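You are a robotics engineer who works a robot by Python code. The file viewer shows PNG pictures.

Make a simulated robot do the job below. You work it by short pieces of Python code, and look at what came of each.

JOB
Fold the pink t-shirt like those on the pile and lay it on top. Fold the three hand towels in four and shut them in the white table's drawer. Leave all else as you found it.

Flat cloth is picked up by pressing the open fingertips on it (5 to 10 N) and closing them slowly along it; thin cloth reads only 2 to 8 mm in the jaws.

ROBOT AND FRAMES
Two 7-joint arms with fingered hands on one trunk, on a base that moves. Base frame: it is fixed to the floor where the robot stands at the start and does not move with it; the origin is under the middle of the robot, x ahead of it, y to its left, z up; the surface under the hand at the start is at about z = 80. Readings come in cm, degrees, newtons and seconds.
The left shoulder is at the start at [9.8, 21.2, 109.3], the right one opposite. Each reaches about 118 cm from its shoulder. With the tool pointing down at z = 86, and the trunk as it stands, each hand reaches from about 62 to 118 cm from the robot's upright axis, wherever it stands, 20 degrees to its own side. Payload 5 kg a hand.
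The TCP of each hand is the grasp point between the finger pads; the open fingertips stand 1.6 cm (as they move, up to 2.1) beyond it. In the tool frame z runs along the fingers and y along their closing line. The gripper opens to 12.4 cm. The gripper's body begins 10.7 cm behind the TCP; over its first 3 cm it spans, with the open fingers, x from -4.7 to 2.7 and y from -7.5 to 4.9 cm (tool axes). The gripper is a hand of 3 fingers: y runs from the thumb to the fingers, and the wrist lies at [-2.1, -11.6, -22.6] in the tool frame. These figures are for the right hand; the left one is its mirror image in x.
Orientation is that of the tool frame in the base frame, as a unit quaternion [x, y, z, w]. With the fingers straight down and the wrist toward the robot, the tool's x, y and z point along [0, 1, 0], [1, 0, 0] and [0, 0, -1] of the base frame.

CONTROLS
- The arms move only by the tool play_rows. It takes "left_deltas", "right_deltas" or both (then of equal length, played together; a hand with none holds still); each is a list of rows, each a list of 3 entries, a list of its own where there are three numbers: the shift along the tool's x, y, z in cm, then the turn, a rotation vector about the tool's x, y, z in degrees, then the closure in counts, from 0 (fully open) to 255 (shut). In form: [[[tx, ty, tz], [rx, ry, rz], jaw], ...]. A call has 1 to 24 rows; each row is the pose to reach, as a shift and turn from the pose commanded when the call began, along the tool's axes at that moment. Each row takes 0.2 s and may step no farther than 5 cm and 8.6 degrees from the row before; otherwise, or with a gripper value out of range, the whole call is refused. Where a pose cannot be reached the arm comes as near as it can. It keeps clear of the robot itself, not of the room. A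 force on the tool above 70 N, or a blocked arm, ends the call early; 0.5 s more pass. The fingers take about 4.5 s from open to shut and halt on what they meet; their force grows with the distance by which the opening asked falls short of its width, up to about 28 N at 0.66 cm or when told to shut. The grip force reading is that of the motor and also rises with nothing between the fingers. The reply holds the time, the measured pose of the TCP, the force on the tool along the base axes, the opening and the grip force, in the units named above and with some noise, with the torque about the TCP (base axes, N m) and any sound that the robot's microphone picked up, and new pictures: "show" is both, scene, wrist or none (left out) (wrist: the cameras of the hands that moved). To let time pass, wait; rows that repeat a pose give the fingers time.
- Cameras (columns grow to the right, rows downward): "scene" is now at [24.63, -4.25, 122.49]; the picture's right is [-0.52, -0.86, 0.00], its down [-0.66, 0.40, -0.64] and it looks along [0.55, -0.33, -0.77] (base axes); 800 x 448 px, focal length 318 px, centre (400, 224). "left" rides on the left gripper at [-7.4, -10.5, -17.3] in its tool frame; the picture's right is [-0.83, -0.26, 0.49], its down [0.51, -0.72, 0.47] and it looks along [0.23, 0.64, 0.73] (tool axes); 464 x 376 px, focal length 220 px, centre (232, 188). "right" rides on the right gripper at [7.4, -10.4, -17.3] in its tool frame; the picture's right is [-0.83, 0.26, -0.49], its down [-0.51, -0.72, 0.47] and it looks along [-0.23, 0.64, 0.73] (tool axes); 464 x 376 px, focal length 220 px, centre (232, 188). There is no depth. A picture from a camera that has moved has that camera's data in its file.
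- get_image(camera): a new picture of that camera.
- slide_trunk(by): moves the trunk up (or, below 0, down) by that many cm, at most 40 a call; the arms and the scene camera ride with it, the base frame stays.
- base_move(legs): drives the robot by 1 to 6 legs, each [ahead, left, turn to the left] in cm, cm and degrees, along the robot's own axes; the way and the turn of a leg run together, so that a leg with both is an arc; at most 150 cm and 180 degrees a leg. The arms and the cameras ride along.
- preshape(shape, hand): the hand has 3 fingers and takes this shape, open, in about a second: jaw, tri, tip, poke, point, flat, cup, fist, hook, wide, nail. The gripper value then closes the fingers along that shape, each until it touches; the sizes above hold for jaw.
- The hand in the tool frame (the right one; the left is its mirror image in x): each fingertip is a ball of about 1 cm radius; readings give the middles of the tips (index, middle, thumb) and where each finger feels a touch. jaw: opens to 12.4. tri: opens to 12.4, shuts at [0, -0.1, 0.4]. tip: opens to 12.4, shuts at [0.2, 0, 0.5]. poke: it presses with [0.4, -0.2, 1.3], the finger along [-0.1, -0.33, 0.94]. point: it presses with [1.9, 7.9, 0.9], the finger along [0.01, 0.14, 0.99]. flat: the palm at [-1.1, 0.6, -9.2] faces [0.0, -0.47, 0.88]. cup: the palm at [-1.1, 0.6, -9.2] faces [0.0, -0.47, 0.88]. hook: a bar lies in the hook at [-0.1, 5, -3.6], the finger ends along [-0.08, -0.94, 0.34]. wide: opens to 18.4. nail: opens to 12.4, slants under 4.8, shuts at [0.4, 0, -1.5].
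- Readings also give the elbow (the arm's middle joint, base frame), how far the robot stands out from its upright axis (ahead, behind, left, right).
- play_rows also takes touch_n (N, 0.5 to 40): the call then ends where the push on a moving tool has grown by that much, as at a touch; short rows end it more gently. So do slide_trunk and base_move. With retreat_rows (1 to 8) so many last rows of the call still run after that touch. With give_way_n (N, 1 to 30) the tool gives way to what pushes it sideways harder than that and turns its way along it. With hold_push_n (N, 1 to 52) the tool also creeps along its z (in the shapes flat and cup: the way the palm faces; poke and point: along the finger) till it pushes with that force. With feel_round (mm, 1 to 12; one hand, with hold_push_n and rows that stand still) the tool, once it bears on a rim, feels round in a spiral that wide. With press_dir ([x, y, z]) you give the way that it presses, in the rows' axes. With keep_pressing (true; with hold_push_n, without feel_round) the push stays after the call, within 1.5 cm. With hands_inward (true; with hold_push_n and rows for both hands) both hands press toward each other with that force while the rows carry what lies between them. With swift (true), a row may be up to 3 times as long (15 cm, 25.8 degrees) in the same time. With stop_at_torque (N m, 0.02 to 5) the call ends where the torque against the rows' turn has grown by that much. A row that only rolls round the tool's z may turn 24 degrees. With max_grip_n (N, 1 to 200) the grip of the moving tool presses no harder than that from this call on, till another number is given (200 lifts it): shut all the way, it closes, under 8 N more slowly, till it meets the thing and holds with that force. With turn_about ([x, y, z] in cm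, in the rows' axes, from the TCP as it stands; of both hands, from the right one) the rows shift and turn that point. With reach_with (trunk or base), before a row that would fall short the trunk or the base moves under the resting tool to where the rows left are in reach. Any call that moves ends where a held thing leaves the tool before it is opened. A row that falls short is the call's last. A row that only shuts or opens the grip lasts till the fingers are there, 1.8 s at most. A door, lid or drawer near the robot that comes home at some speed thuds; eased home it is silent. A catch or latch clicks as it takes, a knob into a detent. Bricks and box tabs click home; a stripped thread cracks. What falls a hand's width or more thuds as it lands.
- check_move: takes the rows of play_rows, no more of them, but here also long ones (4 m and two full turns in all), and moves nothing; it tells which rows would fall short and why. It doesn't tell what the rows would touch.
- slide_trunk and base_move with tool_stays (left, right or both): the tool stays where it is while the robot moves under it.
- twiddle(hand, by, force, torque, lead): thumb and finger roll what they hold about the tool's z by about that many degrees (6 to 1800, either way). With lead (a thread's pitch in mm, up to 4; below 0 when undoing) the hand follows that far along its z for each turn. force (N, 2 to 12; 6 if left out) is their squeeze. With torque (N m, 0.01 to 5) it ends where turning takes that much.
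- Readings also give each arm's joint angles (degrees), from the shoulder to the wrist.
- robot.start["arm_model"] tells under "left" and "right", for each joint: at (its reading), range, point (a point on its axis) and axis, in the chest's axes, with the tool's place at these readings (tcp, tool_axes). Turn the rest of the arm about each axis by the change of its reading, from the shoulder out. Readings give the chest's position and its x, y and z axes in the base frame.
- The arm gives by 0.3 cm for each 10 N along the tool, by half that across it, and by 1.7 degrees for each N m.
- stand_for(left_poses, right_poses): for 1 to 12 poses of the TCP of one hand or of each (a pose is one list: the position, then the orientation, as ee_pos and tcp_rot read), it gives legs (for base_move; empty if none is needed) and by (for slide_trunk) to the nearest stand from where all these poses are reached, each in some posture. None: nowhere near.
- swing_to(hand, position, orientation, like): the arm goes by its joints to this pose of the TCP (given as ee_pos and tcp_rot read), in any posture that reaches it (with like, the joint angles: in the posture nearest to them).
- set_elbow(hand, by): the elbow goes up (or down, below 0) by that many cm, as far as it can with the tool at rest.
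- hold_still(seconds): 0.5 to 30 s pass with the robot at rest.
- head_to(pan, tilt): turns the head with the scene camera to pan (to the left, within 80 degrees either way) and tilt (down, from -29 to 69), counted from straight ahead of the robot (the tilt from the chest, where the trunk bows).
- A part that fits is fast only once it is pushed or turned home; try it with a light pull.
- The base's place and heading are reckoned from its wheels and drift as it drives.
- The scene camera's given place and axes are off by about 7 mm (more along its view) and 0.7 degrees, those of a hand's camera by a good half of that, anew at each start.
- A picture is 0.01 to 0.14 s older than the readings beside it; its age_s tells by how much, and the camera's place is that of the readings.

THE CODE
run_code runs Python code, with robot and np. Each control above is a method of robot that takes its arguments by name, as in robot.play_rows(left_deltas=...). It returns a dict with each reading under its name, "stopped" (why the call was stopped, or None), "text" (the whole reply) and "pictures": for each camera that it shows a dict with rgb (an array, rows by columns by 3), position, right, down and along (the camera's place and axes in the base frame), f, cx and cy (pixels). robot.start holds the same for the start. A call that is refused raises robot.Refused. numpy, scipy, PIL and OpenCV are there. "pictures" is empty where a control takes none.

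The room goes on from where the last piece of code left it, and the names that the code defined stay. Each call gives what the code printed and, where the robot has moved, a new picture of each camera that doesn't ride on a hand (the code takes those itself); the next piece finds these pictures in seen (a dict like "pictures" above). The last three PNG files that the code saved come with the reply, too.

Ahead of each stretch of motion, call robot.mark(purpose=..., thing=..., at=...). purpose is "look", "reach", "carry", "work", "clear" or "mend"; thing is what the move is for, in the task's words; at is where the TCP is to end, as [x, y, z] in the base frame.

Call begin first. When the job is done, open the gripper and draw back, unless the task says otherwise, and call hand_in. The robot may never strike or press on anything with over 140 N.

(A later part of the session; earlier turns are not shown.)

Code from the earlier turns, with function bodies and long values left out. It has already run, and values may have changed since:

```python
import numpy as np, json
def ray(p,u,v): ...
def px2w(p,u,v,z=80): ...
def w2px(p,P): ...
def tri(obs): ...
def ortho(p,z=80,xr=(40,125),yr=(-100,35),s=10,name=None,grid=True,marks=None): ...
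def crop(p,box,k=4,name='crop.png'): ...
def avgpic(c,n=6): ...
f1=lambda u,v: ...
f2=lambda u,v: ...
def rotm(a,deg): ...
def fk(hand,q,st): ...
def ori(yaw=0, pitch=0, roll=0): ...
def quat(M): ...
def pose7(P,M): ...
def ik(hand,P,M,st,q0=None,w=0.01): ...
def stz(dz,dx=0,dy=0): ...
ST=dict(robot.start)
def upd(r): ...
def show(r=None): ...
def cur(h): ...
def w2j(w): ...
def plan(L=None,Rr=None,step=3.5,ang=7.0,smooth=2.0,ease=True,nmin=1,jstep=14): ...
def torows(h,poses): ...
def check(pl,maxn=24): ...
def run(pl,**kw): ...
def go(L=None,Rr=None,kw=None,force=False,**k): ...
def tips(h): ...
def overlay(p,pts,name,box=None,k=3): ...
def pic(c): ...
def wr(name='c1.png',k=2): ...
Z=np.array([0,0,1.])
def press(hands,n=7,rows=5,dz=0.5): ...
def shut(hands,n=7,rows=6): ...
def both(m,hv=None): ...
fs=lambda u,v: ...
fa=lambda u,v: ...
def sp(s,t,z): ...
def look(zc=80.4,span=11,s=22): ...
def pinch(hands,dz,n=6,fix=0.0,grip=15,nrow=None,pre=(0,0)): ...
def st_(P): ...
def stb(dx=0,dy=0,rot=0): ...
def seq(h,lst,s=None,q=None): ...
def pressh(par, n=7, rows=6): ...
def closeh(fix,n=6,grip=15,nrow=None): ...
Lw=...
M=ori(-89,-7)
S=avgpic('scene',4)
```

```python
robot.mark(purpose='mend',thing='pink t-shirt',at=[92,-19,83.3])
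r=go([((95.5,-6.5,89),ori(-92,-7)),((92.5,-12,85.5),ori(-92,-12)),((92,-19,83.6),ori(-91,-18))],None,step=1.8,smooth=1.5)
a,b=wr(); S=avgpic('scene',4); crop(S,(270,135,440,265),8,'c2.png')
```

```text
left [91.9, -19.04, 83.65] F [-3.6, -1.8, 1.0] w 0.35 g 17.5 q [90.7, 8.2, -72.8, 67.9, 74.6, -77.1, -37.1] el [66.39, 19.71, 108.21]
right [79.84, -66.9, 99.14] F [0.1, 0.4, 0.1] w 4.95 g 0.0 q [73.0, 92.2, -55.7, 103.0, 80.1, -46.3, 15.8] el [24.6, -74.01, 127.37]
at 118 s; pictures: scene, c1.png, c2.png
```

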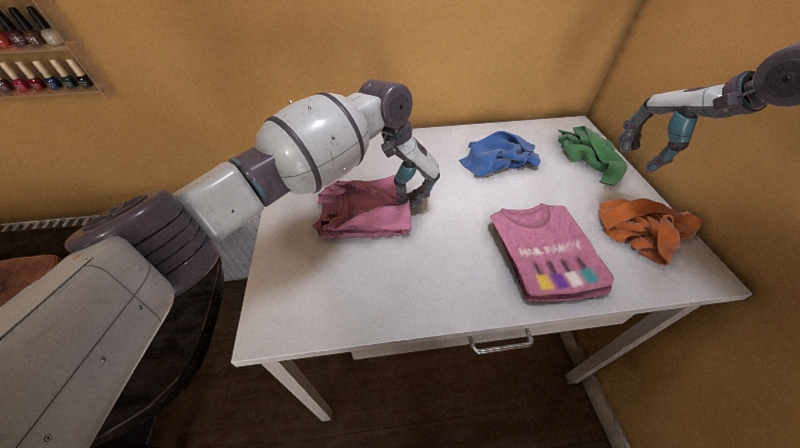

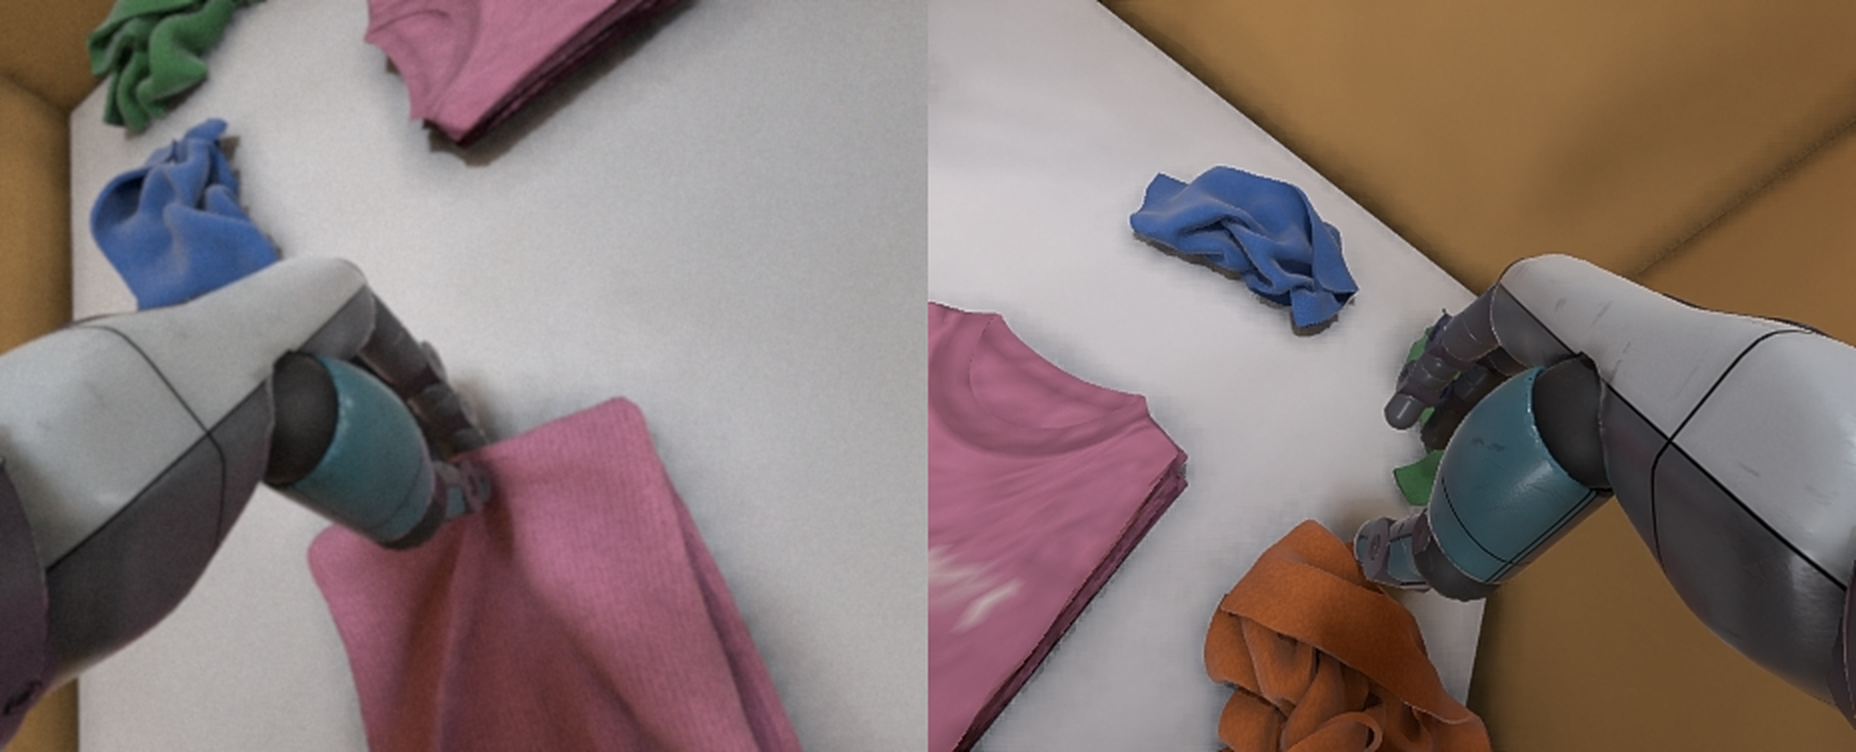

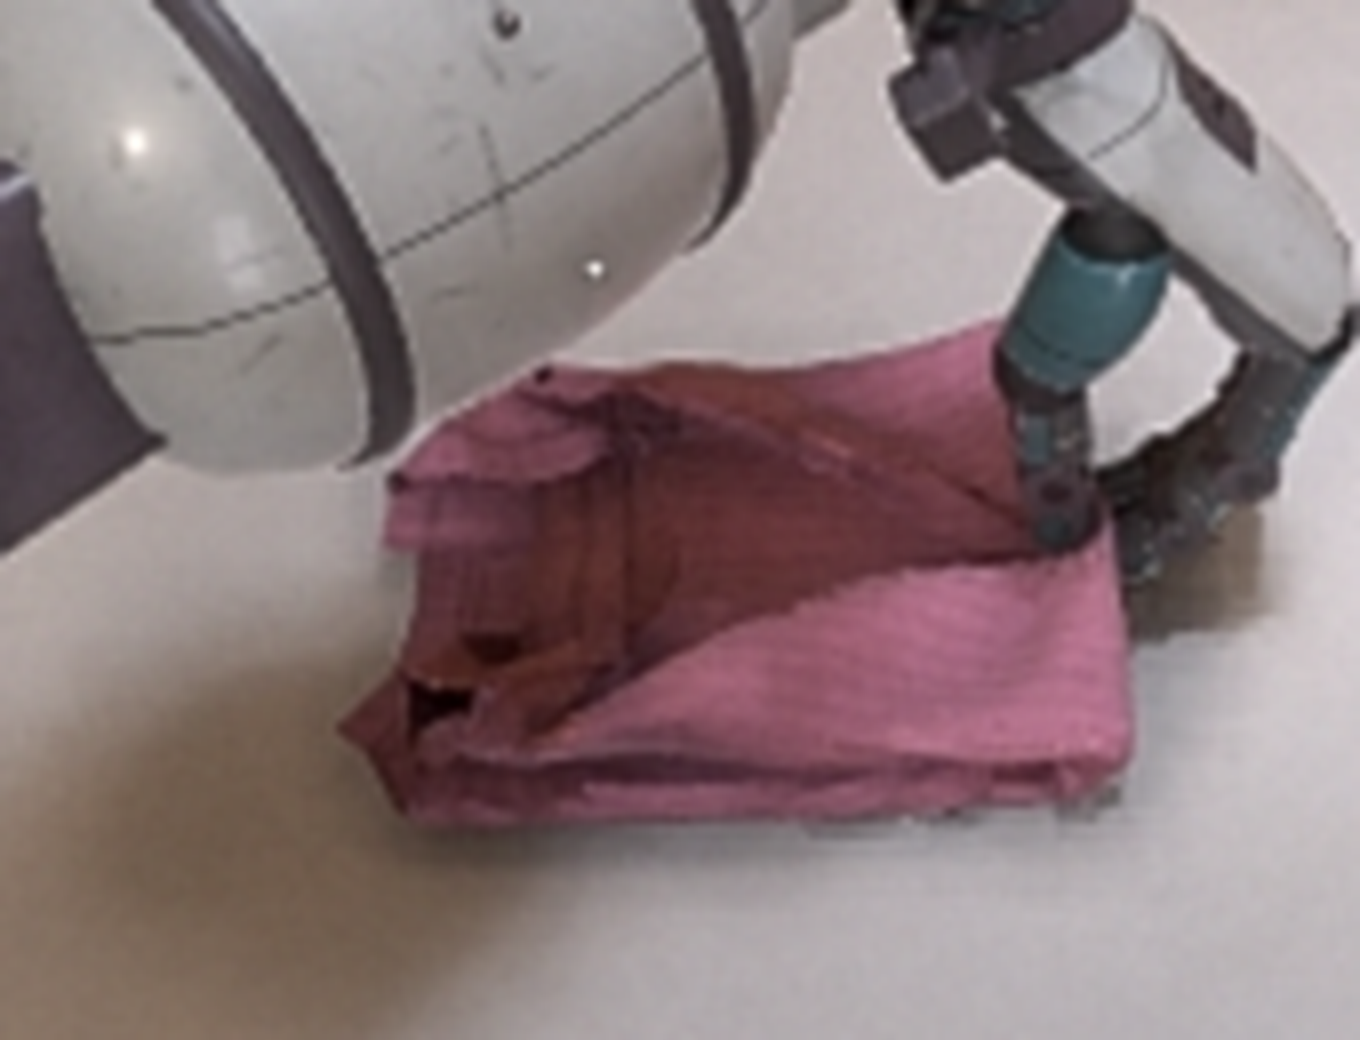

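```python
S=avgpic('scene',6); a=avgpic('left',6)
ortho(S,z=82,xr=(78,110),yr=(-26,10),s=25,name='c1.png'); ortho(a,z=82,xr=(78,110),yr=(-26,10),s=25,name='c2.png')
def pair(m,psi,d=6.2,pl=0,pr=None,ryaw=180):
    # psi: yaw of the left hand; left hand on the +tool-x side
    pr=-pl if pr is None else pr
    x=np.array([-np.sin(np.radians(psi)),np.cos(np.radians(psi)),0]); m=np.array(m,float)
    return (m+d*x,ori(psi,pl)),(m-d*x+[0,0,0.5],ori(psi+ryaw,pr))
W=[((92,-17,90),-101,0),((92,-16,82.5),-101,0),((92,-14,95),-101,0),((91,-16,106),-90,0),((90,-32,107),-45,0),((89,-47,106),-3,0),((78,-47,100),-3,0),((62,-47,87),-3,10)]
for ry in (180,135,90):
    Ls,Rs=zip(*[pair(m,p,pl=pl,ryaw=ry) for m,p,pl in W])
    print(ry,check(plan(list(Ls),list(Rs))))
```

```text
180 (47, 'every row is in reach\nleft fingertips at the last pose, as now bent (base frame): [[63.7, -41.8, 86.6], [63.5, -39.4, 86.7], [61.7, -41.0, 86.6]]\nright fingertips at the last pose, as now bent (base frame): [[58.2, -53.9, 86.5], [58.3, -51.4, 86.5], [65.1, -53.4, 87.9]]')
135 (47, 'every row is in reach\nleft fingertips at the last pose, as now bent (base frame): [[63.7, -41.8, 86.6], [63.5, -39.4, 86.7], [61.7, -41.0, 86.6]]\nright fingertips at the last pose, as now bent (base frame): [[58.7, -51.3, 86.5], [60.5, -49.6, 86.5], [63.9, -55.8, 87.9]]')
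90 (47, 'every row is in reach\nleft fingertips at the last pose, as now bent (base frame): [[63.7, -41.8, 86.6], [63.5, -39.4, 86.7], [61.7, -41.0, 86.6]]\nright fingertips at the last pose, as now bent (base frame): [[60.9, -49.8, 86.5], [63.4, -49.9, 86.5], [61.4, -56.7, 87.9]]')
at 118 s; pictures: scene, c1.png, c2.png
```

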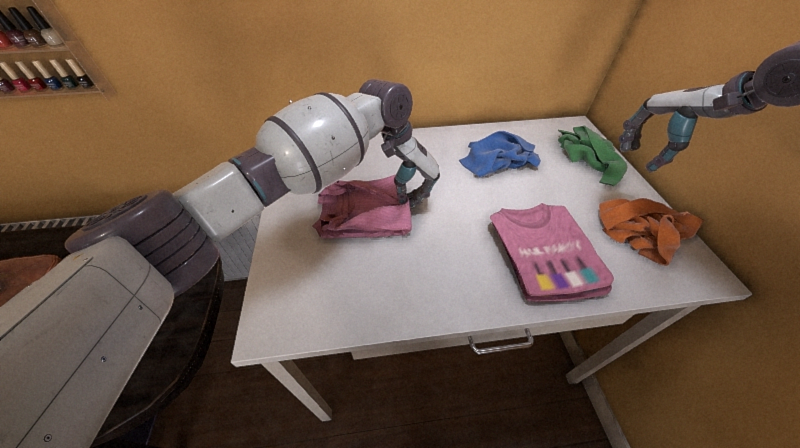

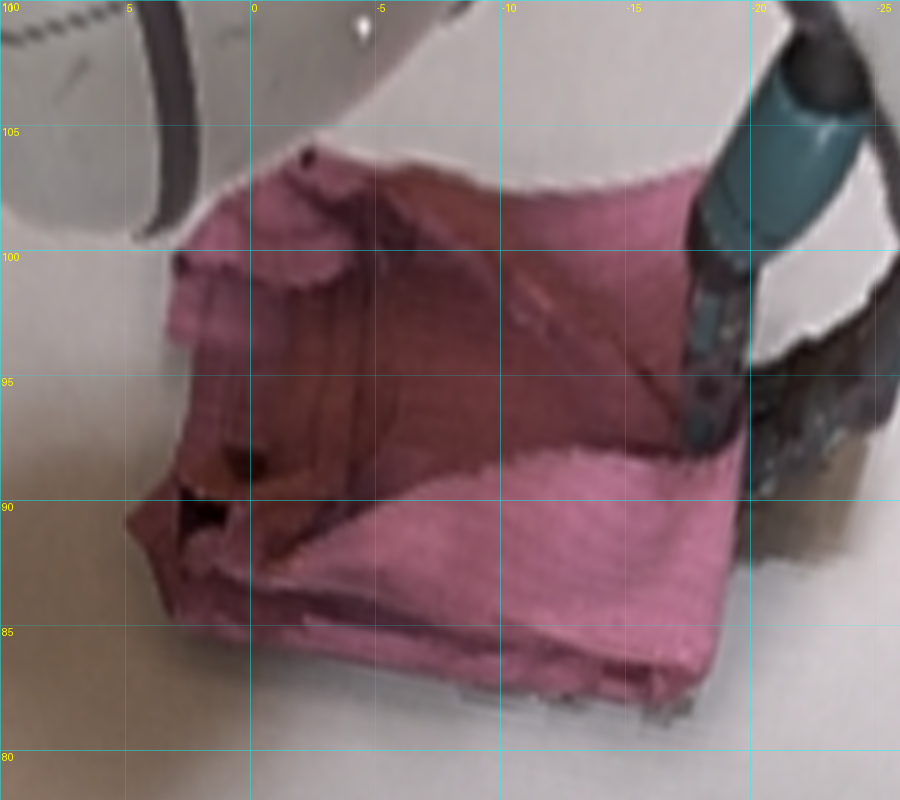

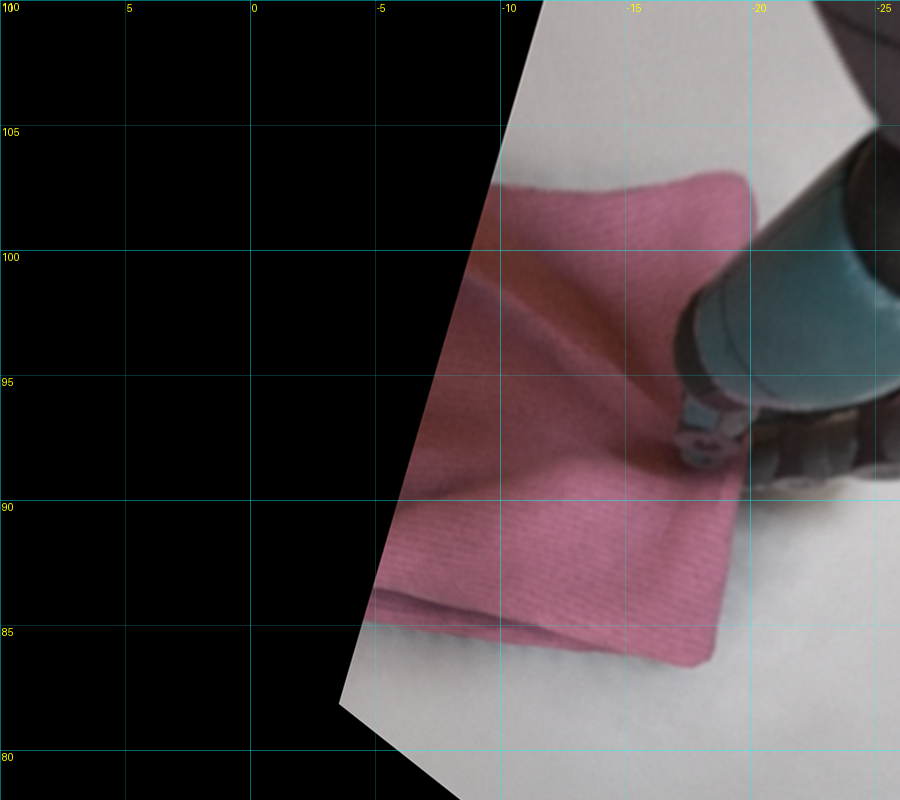

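```python
psi=-96.5; ty=np.array([np.cos(np.radians(psi)),np.sin(np.radians(psi)),0]); tx=np.array([-ty[1],ty[0],0])
E=np.array([92.8,-19.5,0]); m=E-2.05*ty
PLg=m+6.0*tx; PRg=m-6.3*tx
robot.mark(purpose='mend',thing='pink t-shirt',at=list(PRg+84.5*Z))
Ml=ori(psi,-9); Mr=ori(psi+180,9)
Lw=[((92,-18.6,84.2),ori(-92,-16),w2j(3)),((94,-18.3,87.5),ori(-94,-12),w2j(4.5)),(PLg+87.5*Z,Ml,w2j(4.5)),(PLg+84.6*Z,Ml,w2j(4.5))]
Rw=[((82,-54,99),ori(30,3),w2j(4.5)),((84.5,-36,96),ori(62,7),w2j(4.5)),(PRg+[0,-2,89],Mr,w2j(4.5)),(PRg+85*Z,Mr,w2j(4.5))]
r=go(Lw,Rw,step=3.6,smooth=1.2,ang=7.5)
look(zc=82); a,b=wr()
```

```text
left [99.03, -18.18, 84.64] F [-3.5, -1.7, 0.9] w 4.36 g 0.0 q [92.3, 4.3, -66.9, 51.2, 82.6, -75.6, -57.2] el [67.09, 16.5, 109.6]
right [86.65, -16.72, 85.07] F [-0.2, 0.2, 1.1] w 4.55 g 0.1 q [79.0, 46.6, -64.3, 93.4, 101.4, -57.3, -52.8] el [51.8, -58.58, 107.29]
at 122 s; pictures: scene, c3.png, c1.png
```

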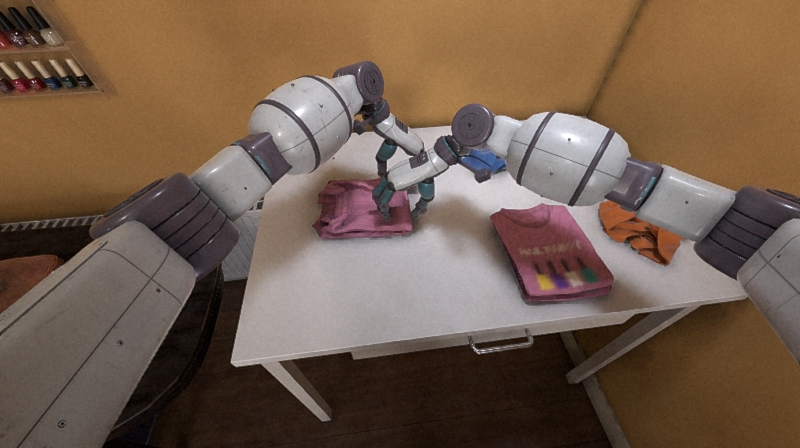

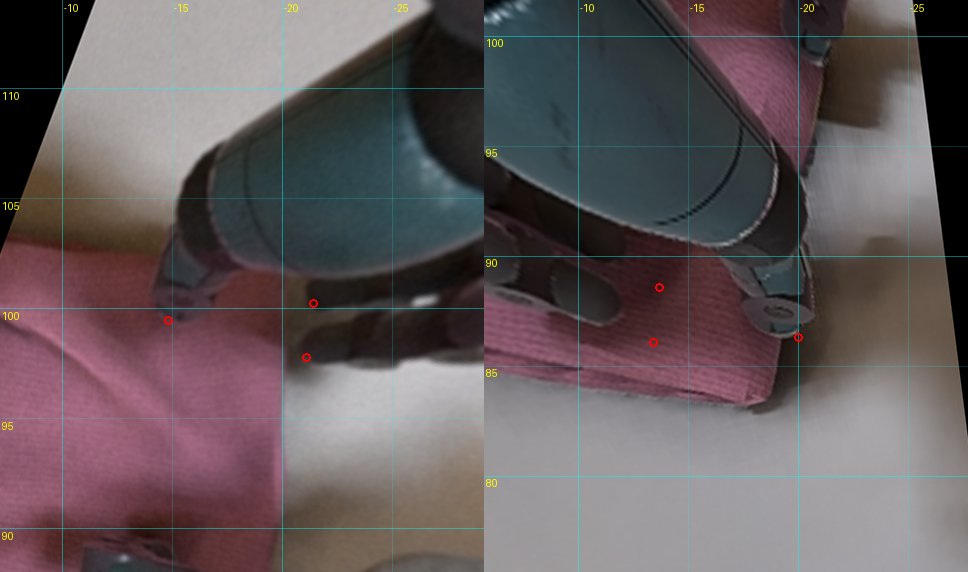

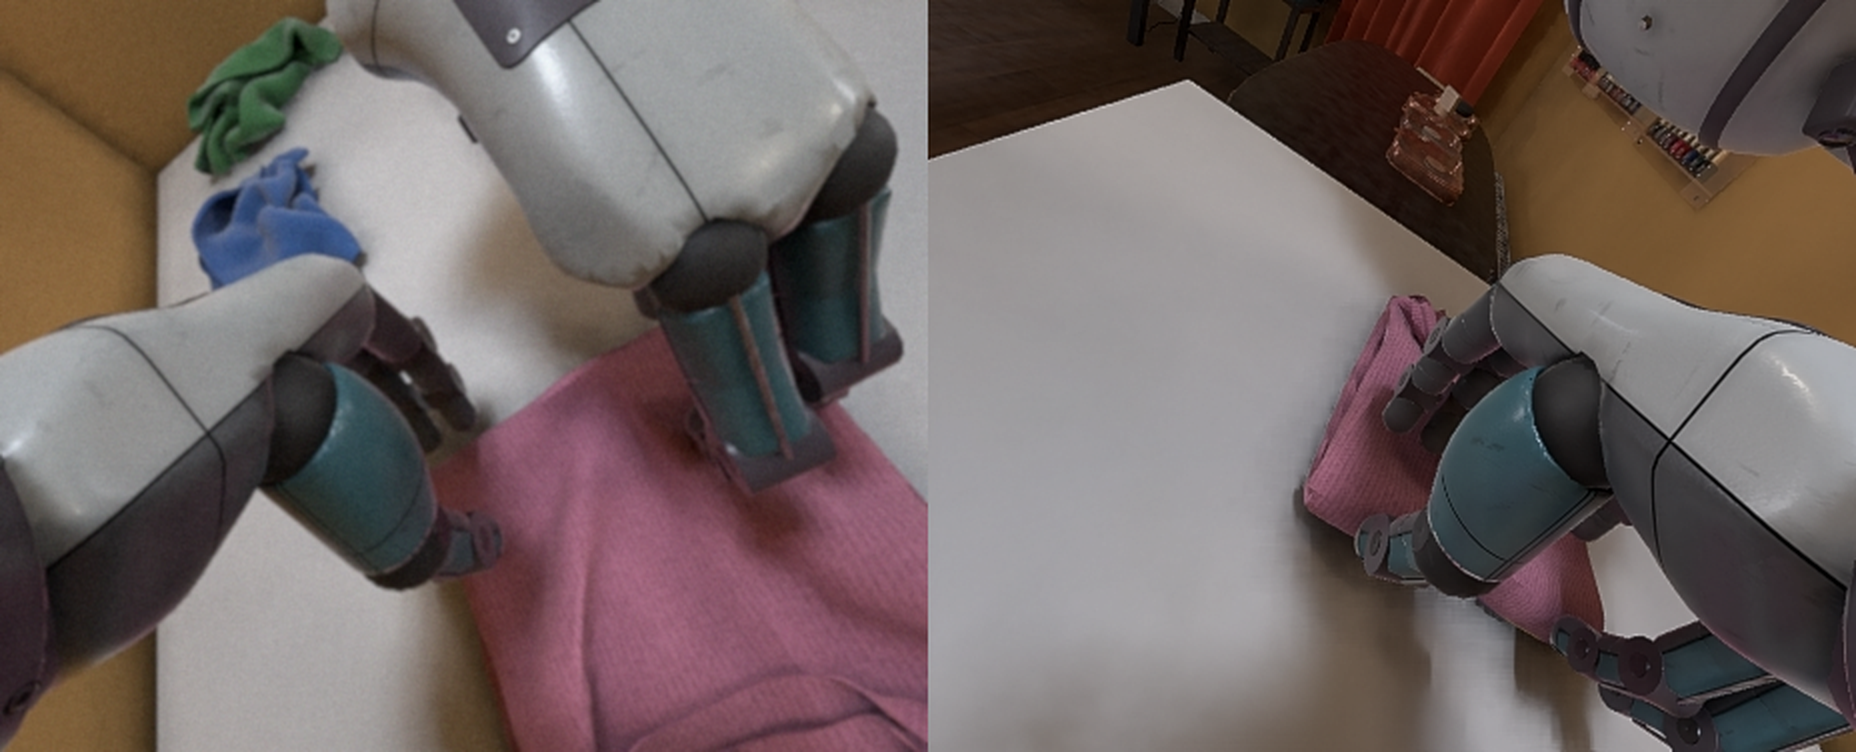

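```python
robot.mark(purpose='work',thing='pink t-shirt',at=list(PRg+82.6*Z))
r=pressh({'left':(0,0.65,2.2),'right':(0.0,-1.0,2.0)},5,8)
```

```text
left [98.96, -18.48, 82.63] F [-3.5, -1.8, 0.9] w 4.36 g 0.0 q [91.2, 3.5, -67.0, 49.8, 81.9, -74.5, -58.3] el [66.79, 15.9, 108.7]
right [86.6, -17.4, 83.14] F [-0.2, 0.7, 1.2] w 4.55 g 0.0 q [77.4, 46.5, -64.0, 92.2, 101.5, -56.8, -54.8] el [51.31, -58.58, 106.51]
[('left', [0.29, -0.54, 0.13]), ('right', [-0.24, -0.05, -0.01])]
at 124 s; pictures: scene
```

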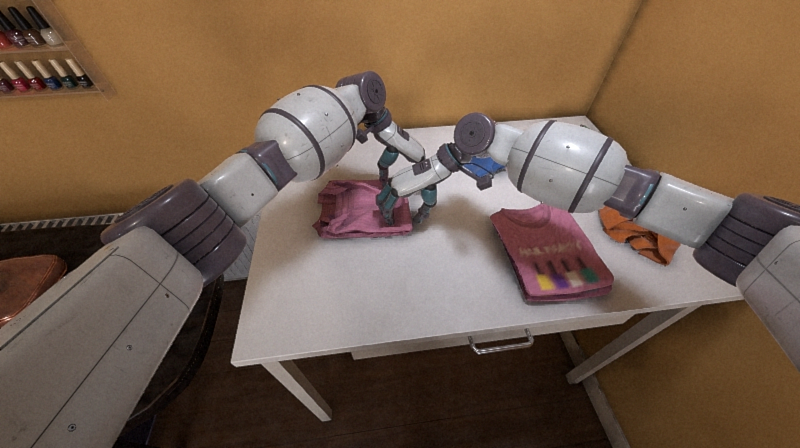

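```python
r=pressh({'left':(0,0,0.3),'right':(0,0,0.3)},6,5)
if min(ST['left_contact_force'][2],ST['right_contact_force'][2])>3.5:
    r=closeh({'left':-1,'right':1},n=6,grip=20)
a,b=wr(); S=avgpic('scene',4); crop(S,(300,135,460,255),8,'c2.png')
```

```text
left [98.99, -18.37, 82.07] F [-3.0, -2.3, 2.7] w 4.53 g 0.0 q [90.9, 3.4, -66.9, 49.1, 81.8, -74.2, -58.9] el [66.71, 15.78, 108.49]
right [86.59, -17.32, 82.66] F [-0.1, -0.2, 4.3] w 4.55 g 0.0 q [77.1, 46.3, -64.1, 91.9, 101.3, -56.6, -55.1] el [51.31, -58.49, 106.19]
[('left', [0.25, -0.52, 0.14]), ('right', [-0.27, -0.02, 0.02])]
at 126 s; pictures: scene, c1.png, c2.png
```

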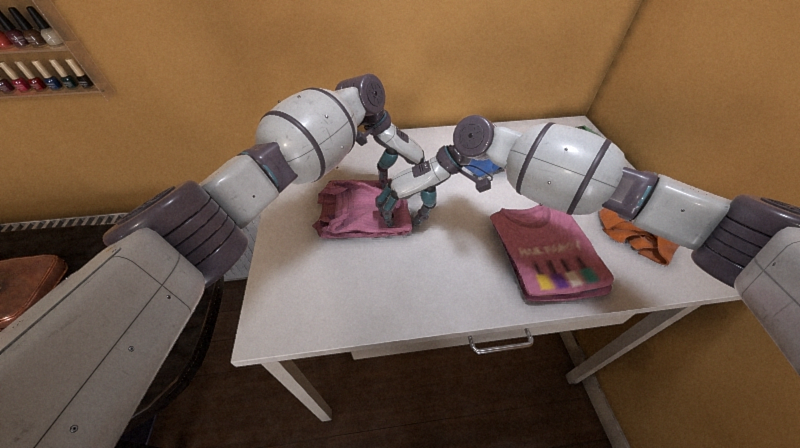

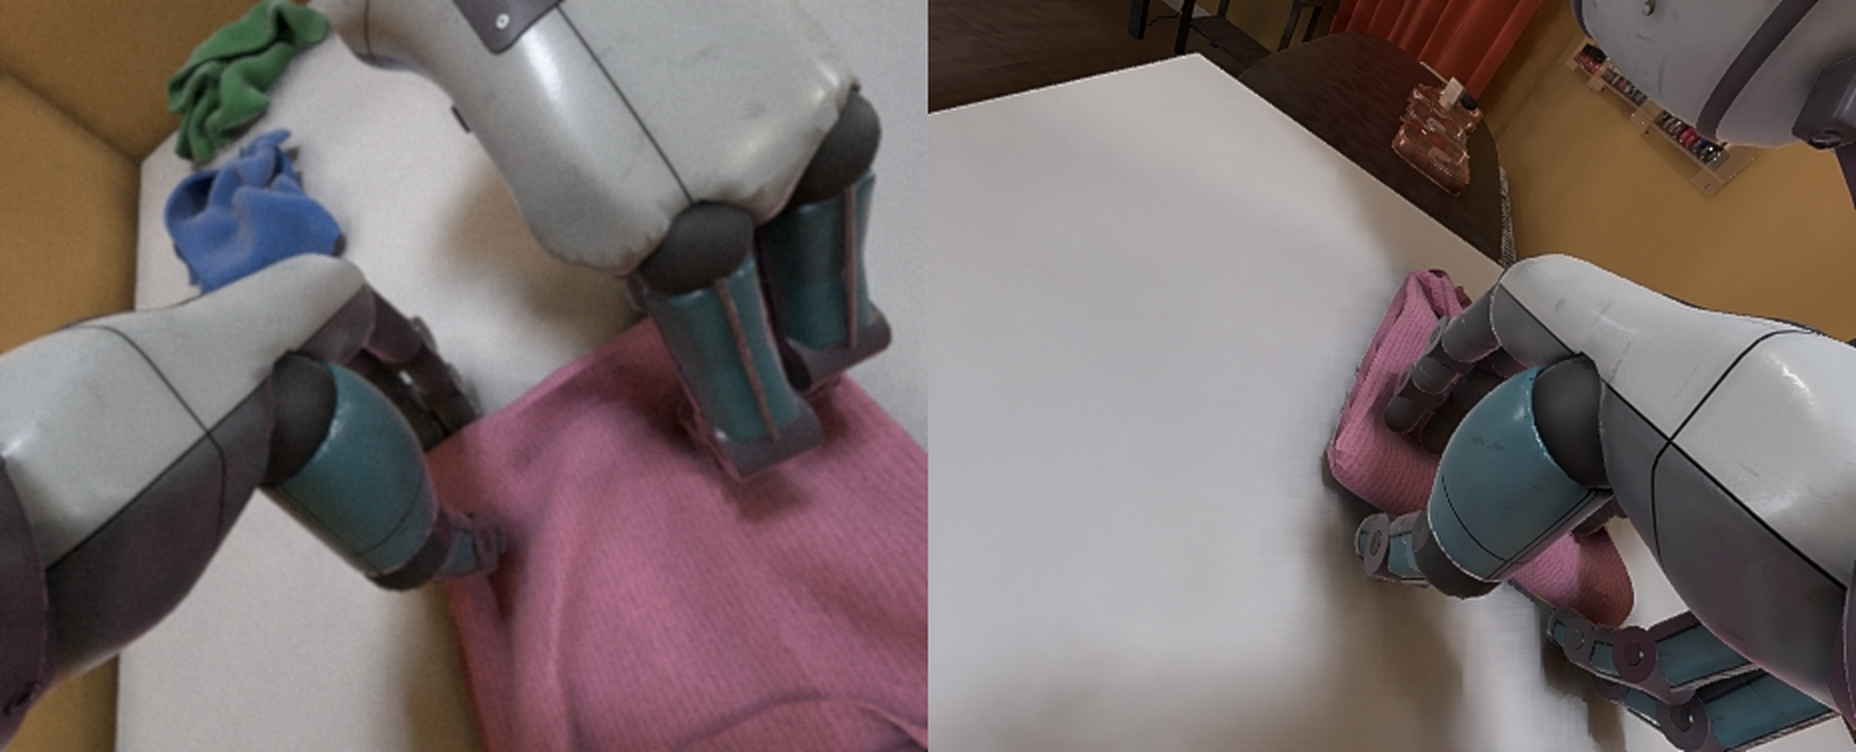

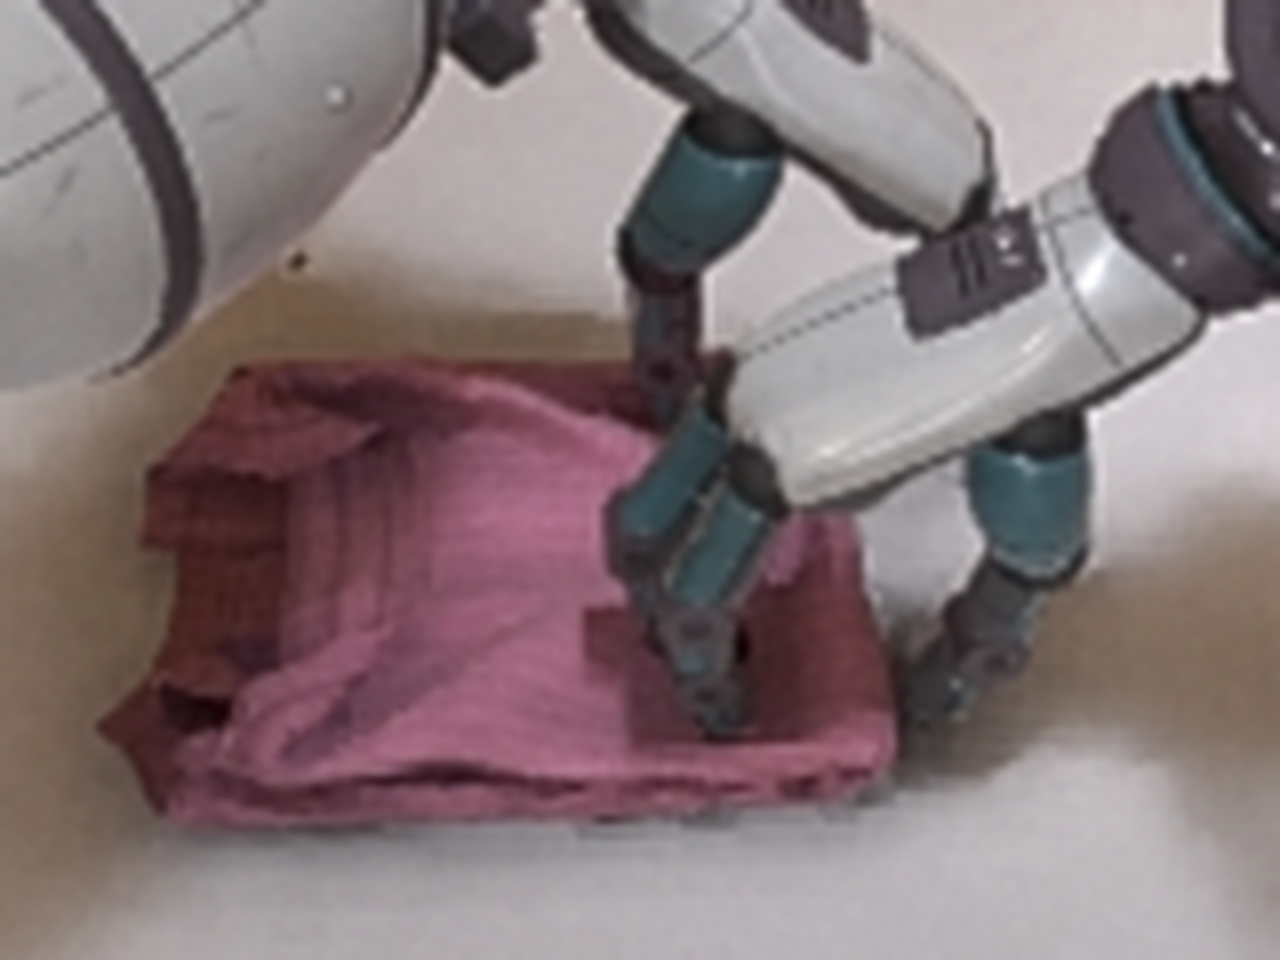

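```python
r=closeh({'left':-1,'right':1},n=5,grip=20)
a,b=wr(); S=avgpic('scene',4); crop(S,(300,135,460,255),8,'c2.png')
```

```text
left [99.2, -16.57, 82.07] F [-4.0, -3.2, 4.9] w 1.25 g 20.1 q [90.5, 5.1, -66.4, 50.4, 81.9, -74.7, -59.4] el [66.6, 17.2, 108.18]
right [86.77, -15.51, 82.55] F [0.1, -0.7, 4.9] w 1.25 g 19.6 q [77.3, 44.7, -64.4, 91.7, 100.0, -56.2, -53.6] el [52.09, -57.5, 105.81]
[('left', [[-0.88, 1.47, 0.37], [1.51, 1.39, 0.41], [-0.09, -1.01, 0.06]]), ('right', [[0.84, 1.39, 0.36], [-1.46, 1.28, 0.38], [-0.01, -0.92, 0.12]])]
at 129 s; pictures: scene, c1.png, c2.png
```

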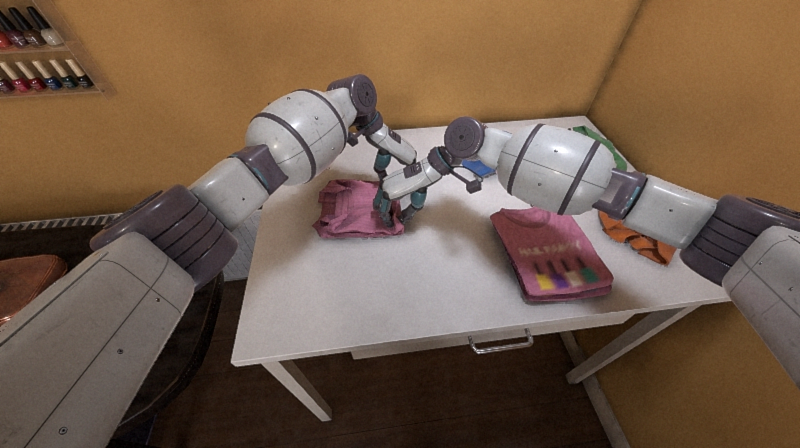

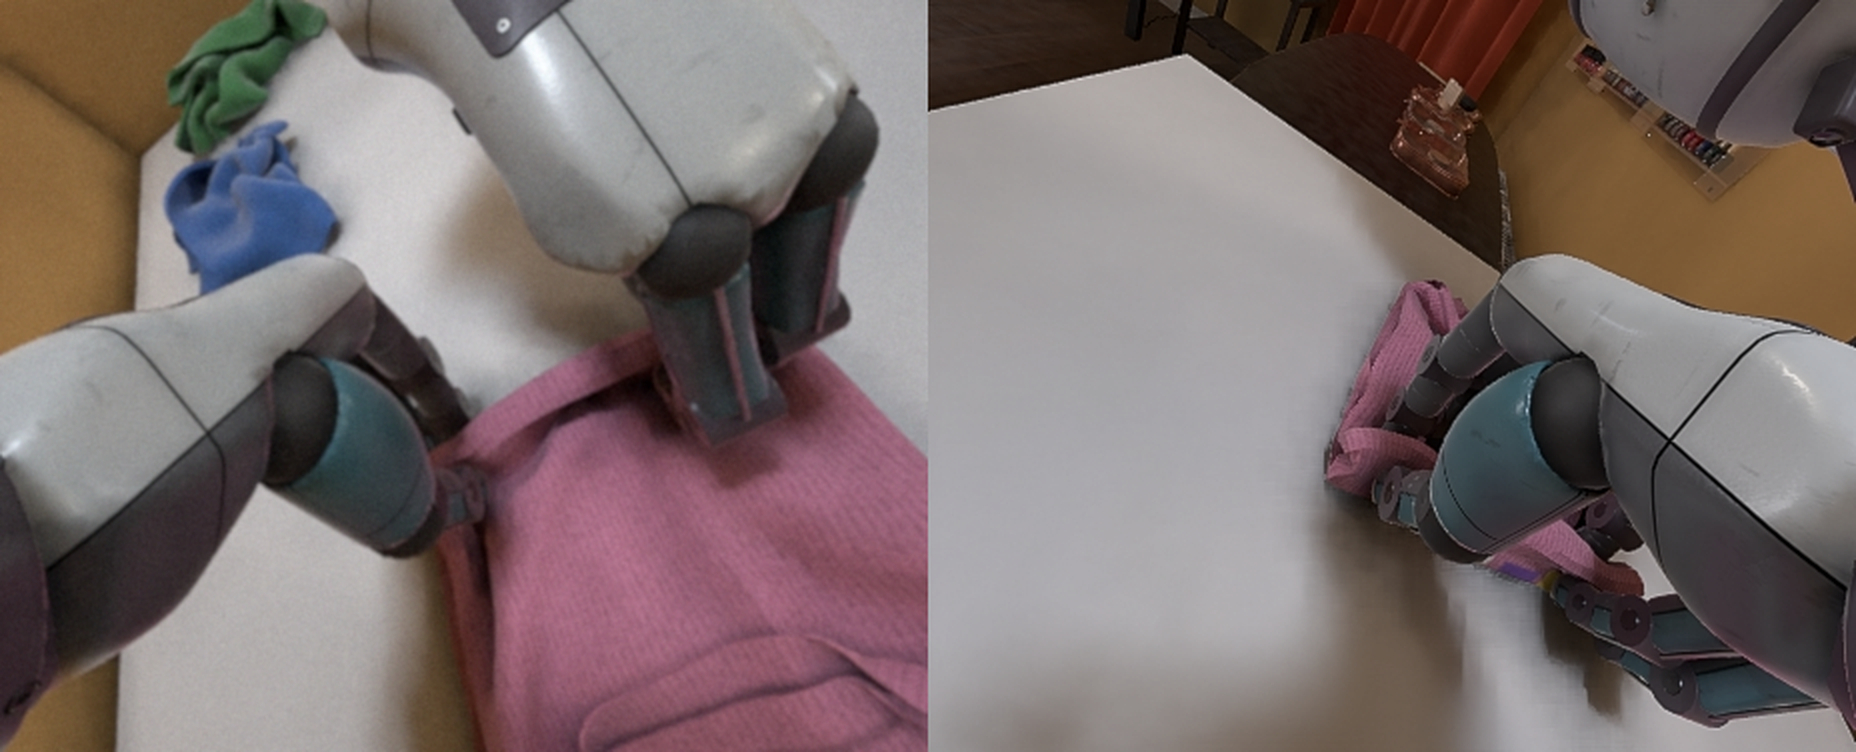

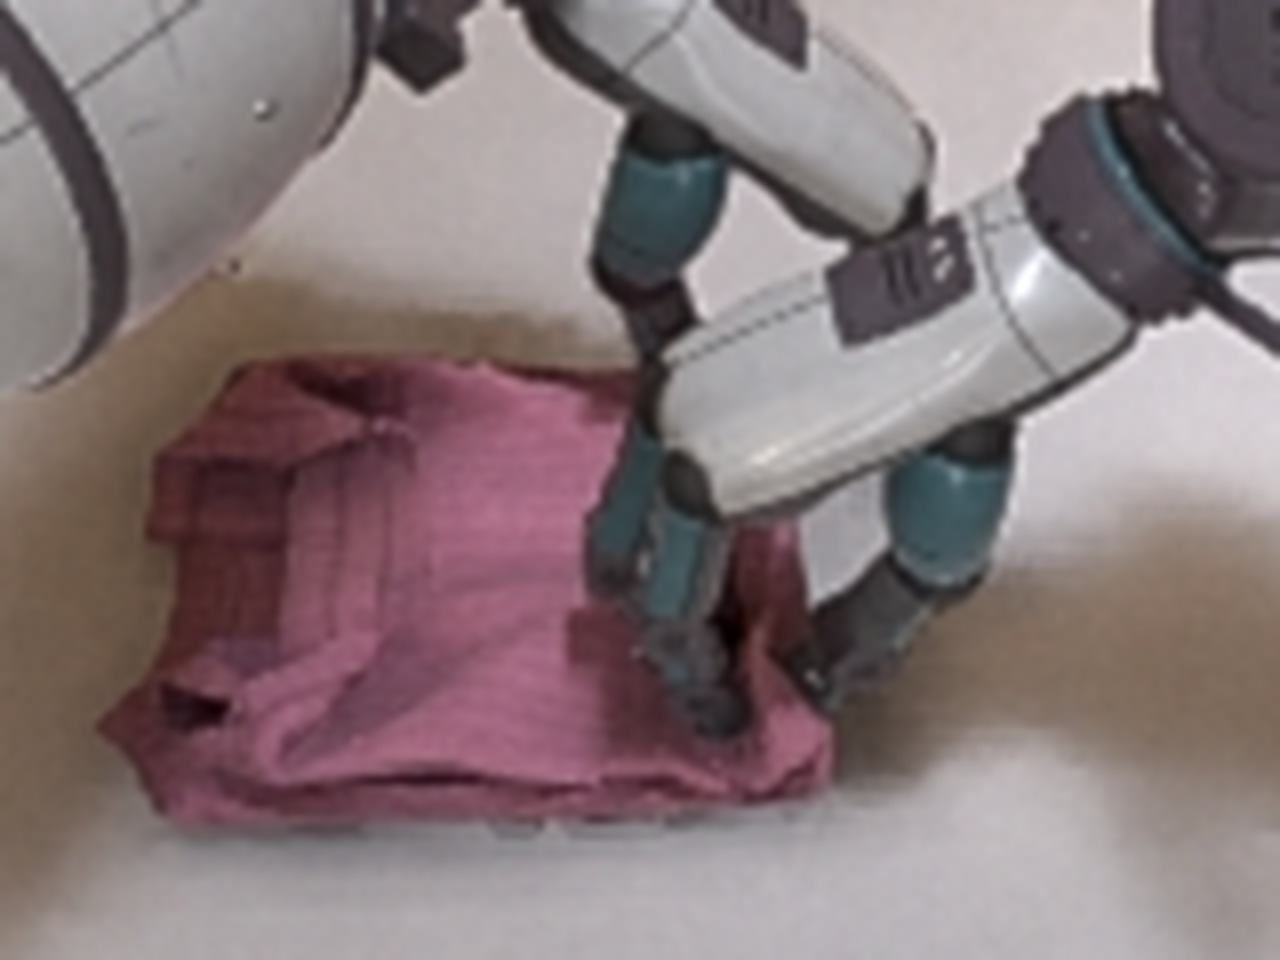

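```python
D=6.45
W=[((93,-15,88),-96.5,-6),((92.5,-13,99),-96.5,-2),((92,-15,107),-88,0)]
Ls,Rs=zip(*[pair(m,p,d=D,pl=pl) for m,p,pl in W])
robot.mark(purpose='carry',thing='pink t-shirt',at=list(Ls[-1][0]))
r=go(list(Ls),list(Rs),step=2.2,smooth=1.5)
a,b=wr(); S=avgpic('scene',3); crop(S,(300,60,500,255),5,'c2.png')
```

```text
left [98.44, -14.73, 106.84] F [-3.6, -1.5, 0.4] w 1.12 g 19.8 q [99.3, 13.6, -57.1, 68.0, 88.2, -81.7, -40.3] el [68.31, 24.59, 115.9]
right [85.72, -15.17, 107.35] F [0.3, 0.8, 0.6] w 1.12 g 20.1 q [97.8, 43.5, -62.1, 97.7, 103.8, -79.1, -40.6] el [58.1, -56.71, 117.49]
at 133 s; pictures: scene, c1.png, c2.png
```

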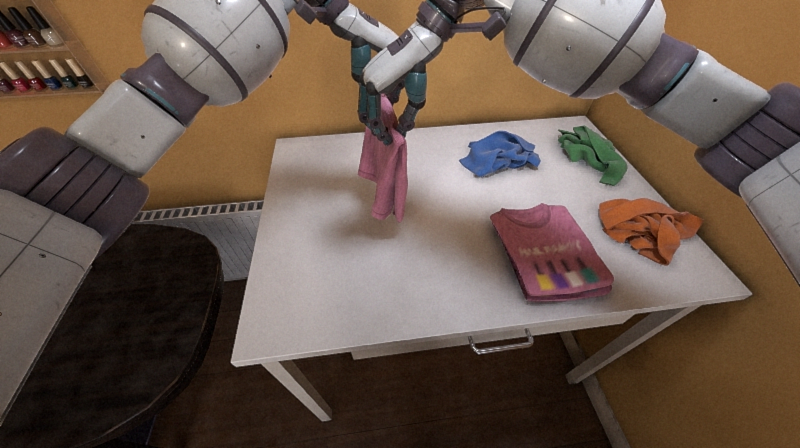

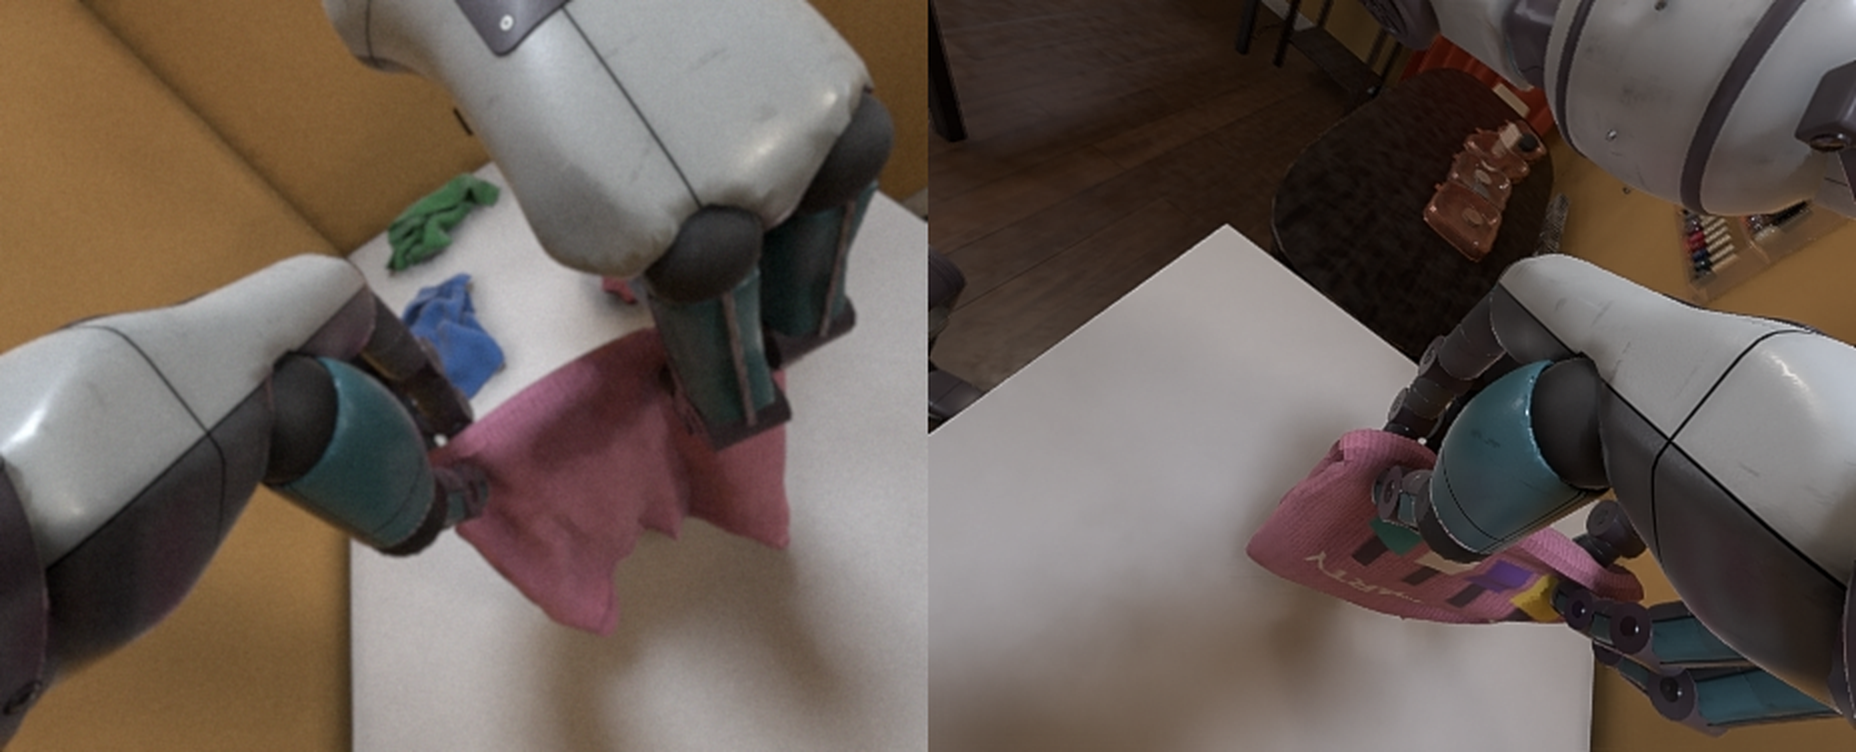

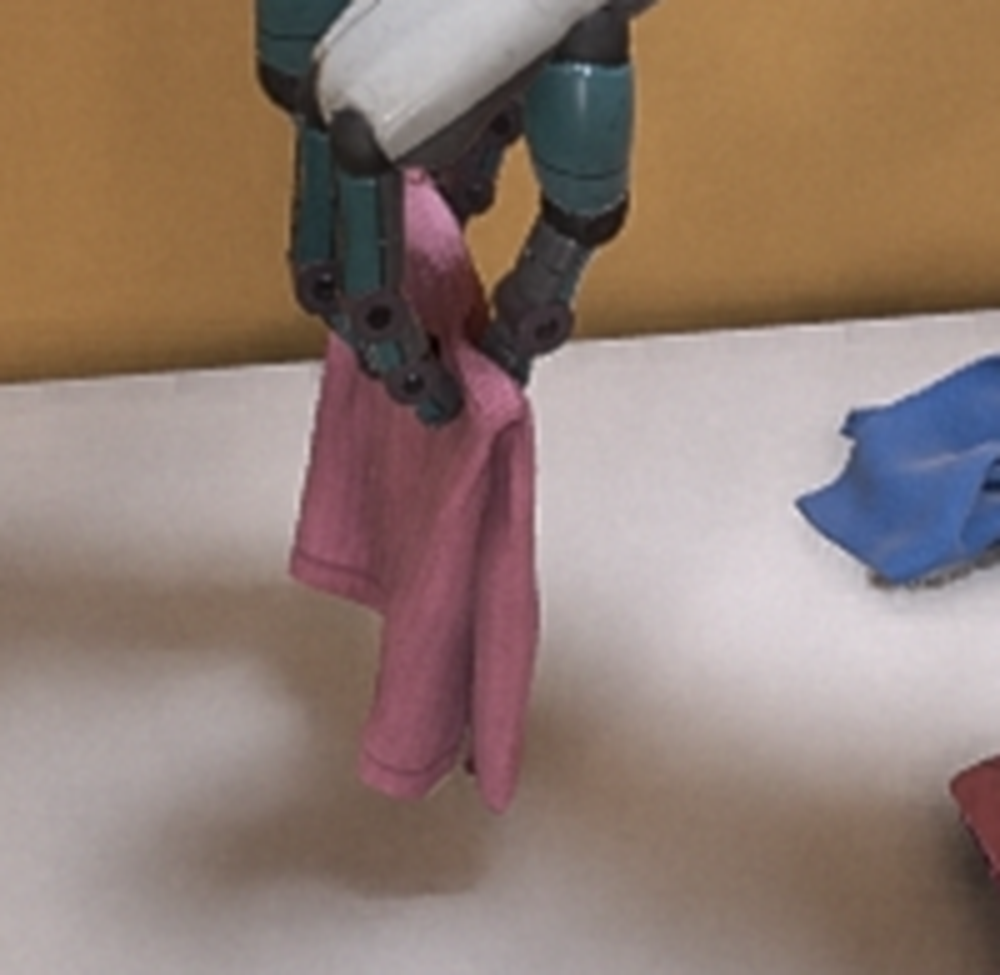

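```python
W=[((91,-24,107.5),-66,0),((90,-34,107.5),-42,0),((90,-43,107),-18,0),((89.5,-47.7,106),-3,0)]
Ls,Rs=zip(*[pair(m,p,d=D,pl=pl) for m,p,pl in W])
robot.mark(purpose='carry',thing='pink t-shirt',at=list(Ls[-1][0]))
r=go(list(Ls),list(Rs),step=2.8,smooth=1.0,ang=5.5)
a,b=wr(); S=avgpic('scene',3)
```

```text
left [89.98, -41.28, 105.99] F [-0.2, -1.4, 0.0] w 0.79 g 20.0 q [112.6, -9.8, -84.7, 72.6, 49.8, -87.2, 78.6] el [68.8, 4.6, 125.1]
right [89.4, -54.05, 106.63] F [-0.5, 2.2, 1.0] w 1.1 g 20.6 q [133.2, 44.2, -123.5, 60.9, 120.4, -115.1, -165.0] el [57.5, -57.3, 136.21]
at 138 s; pictures: scene, c1.png
```

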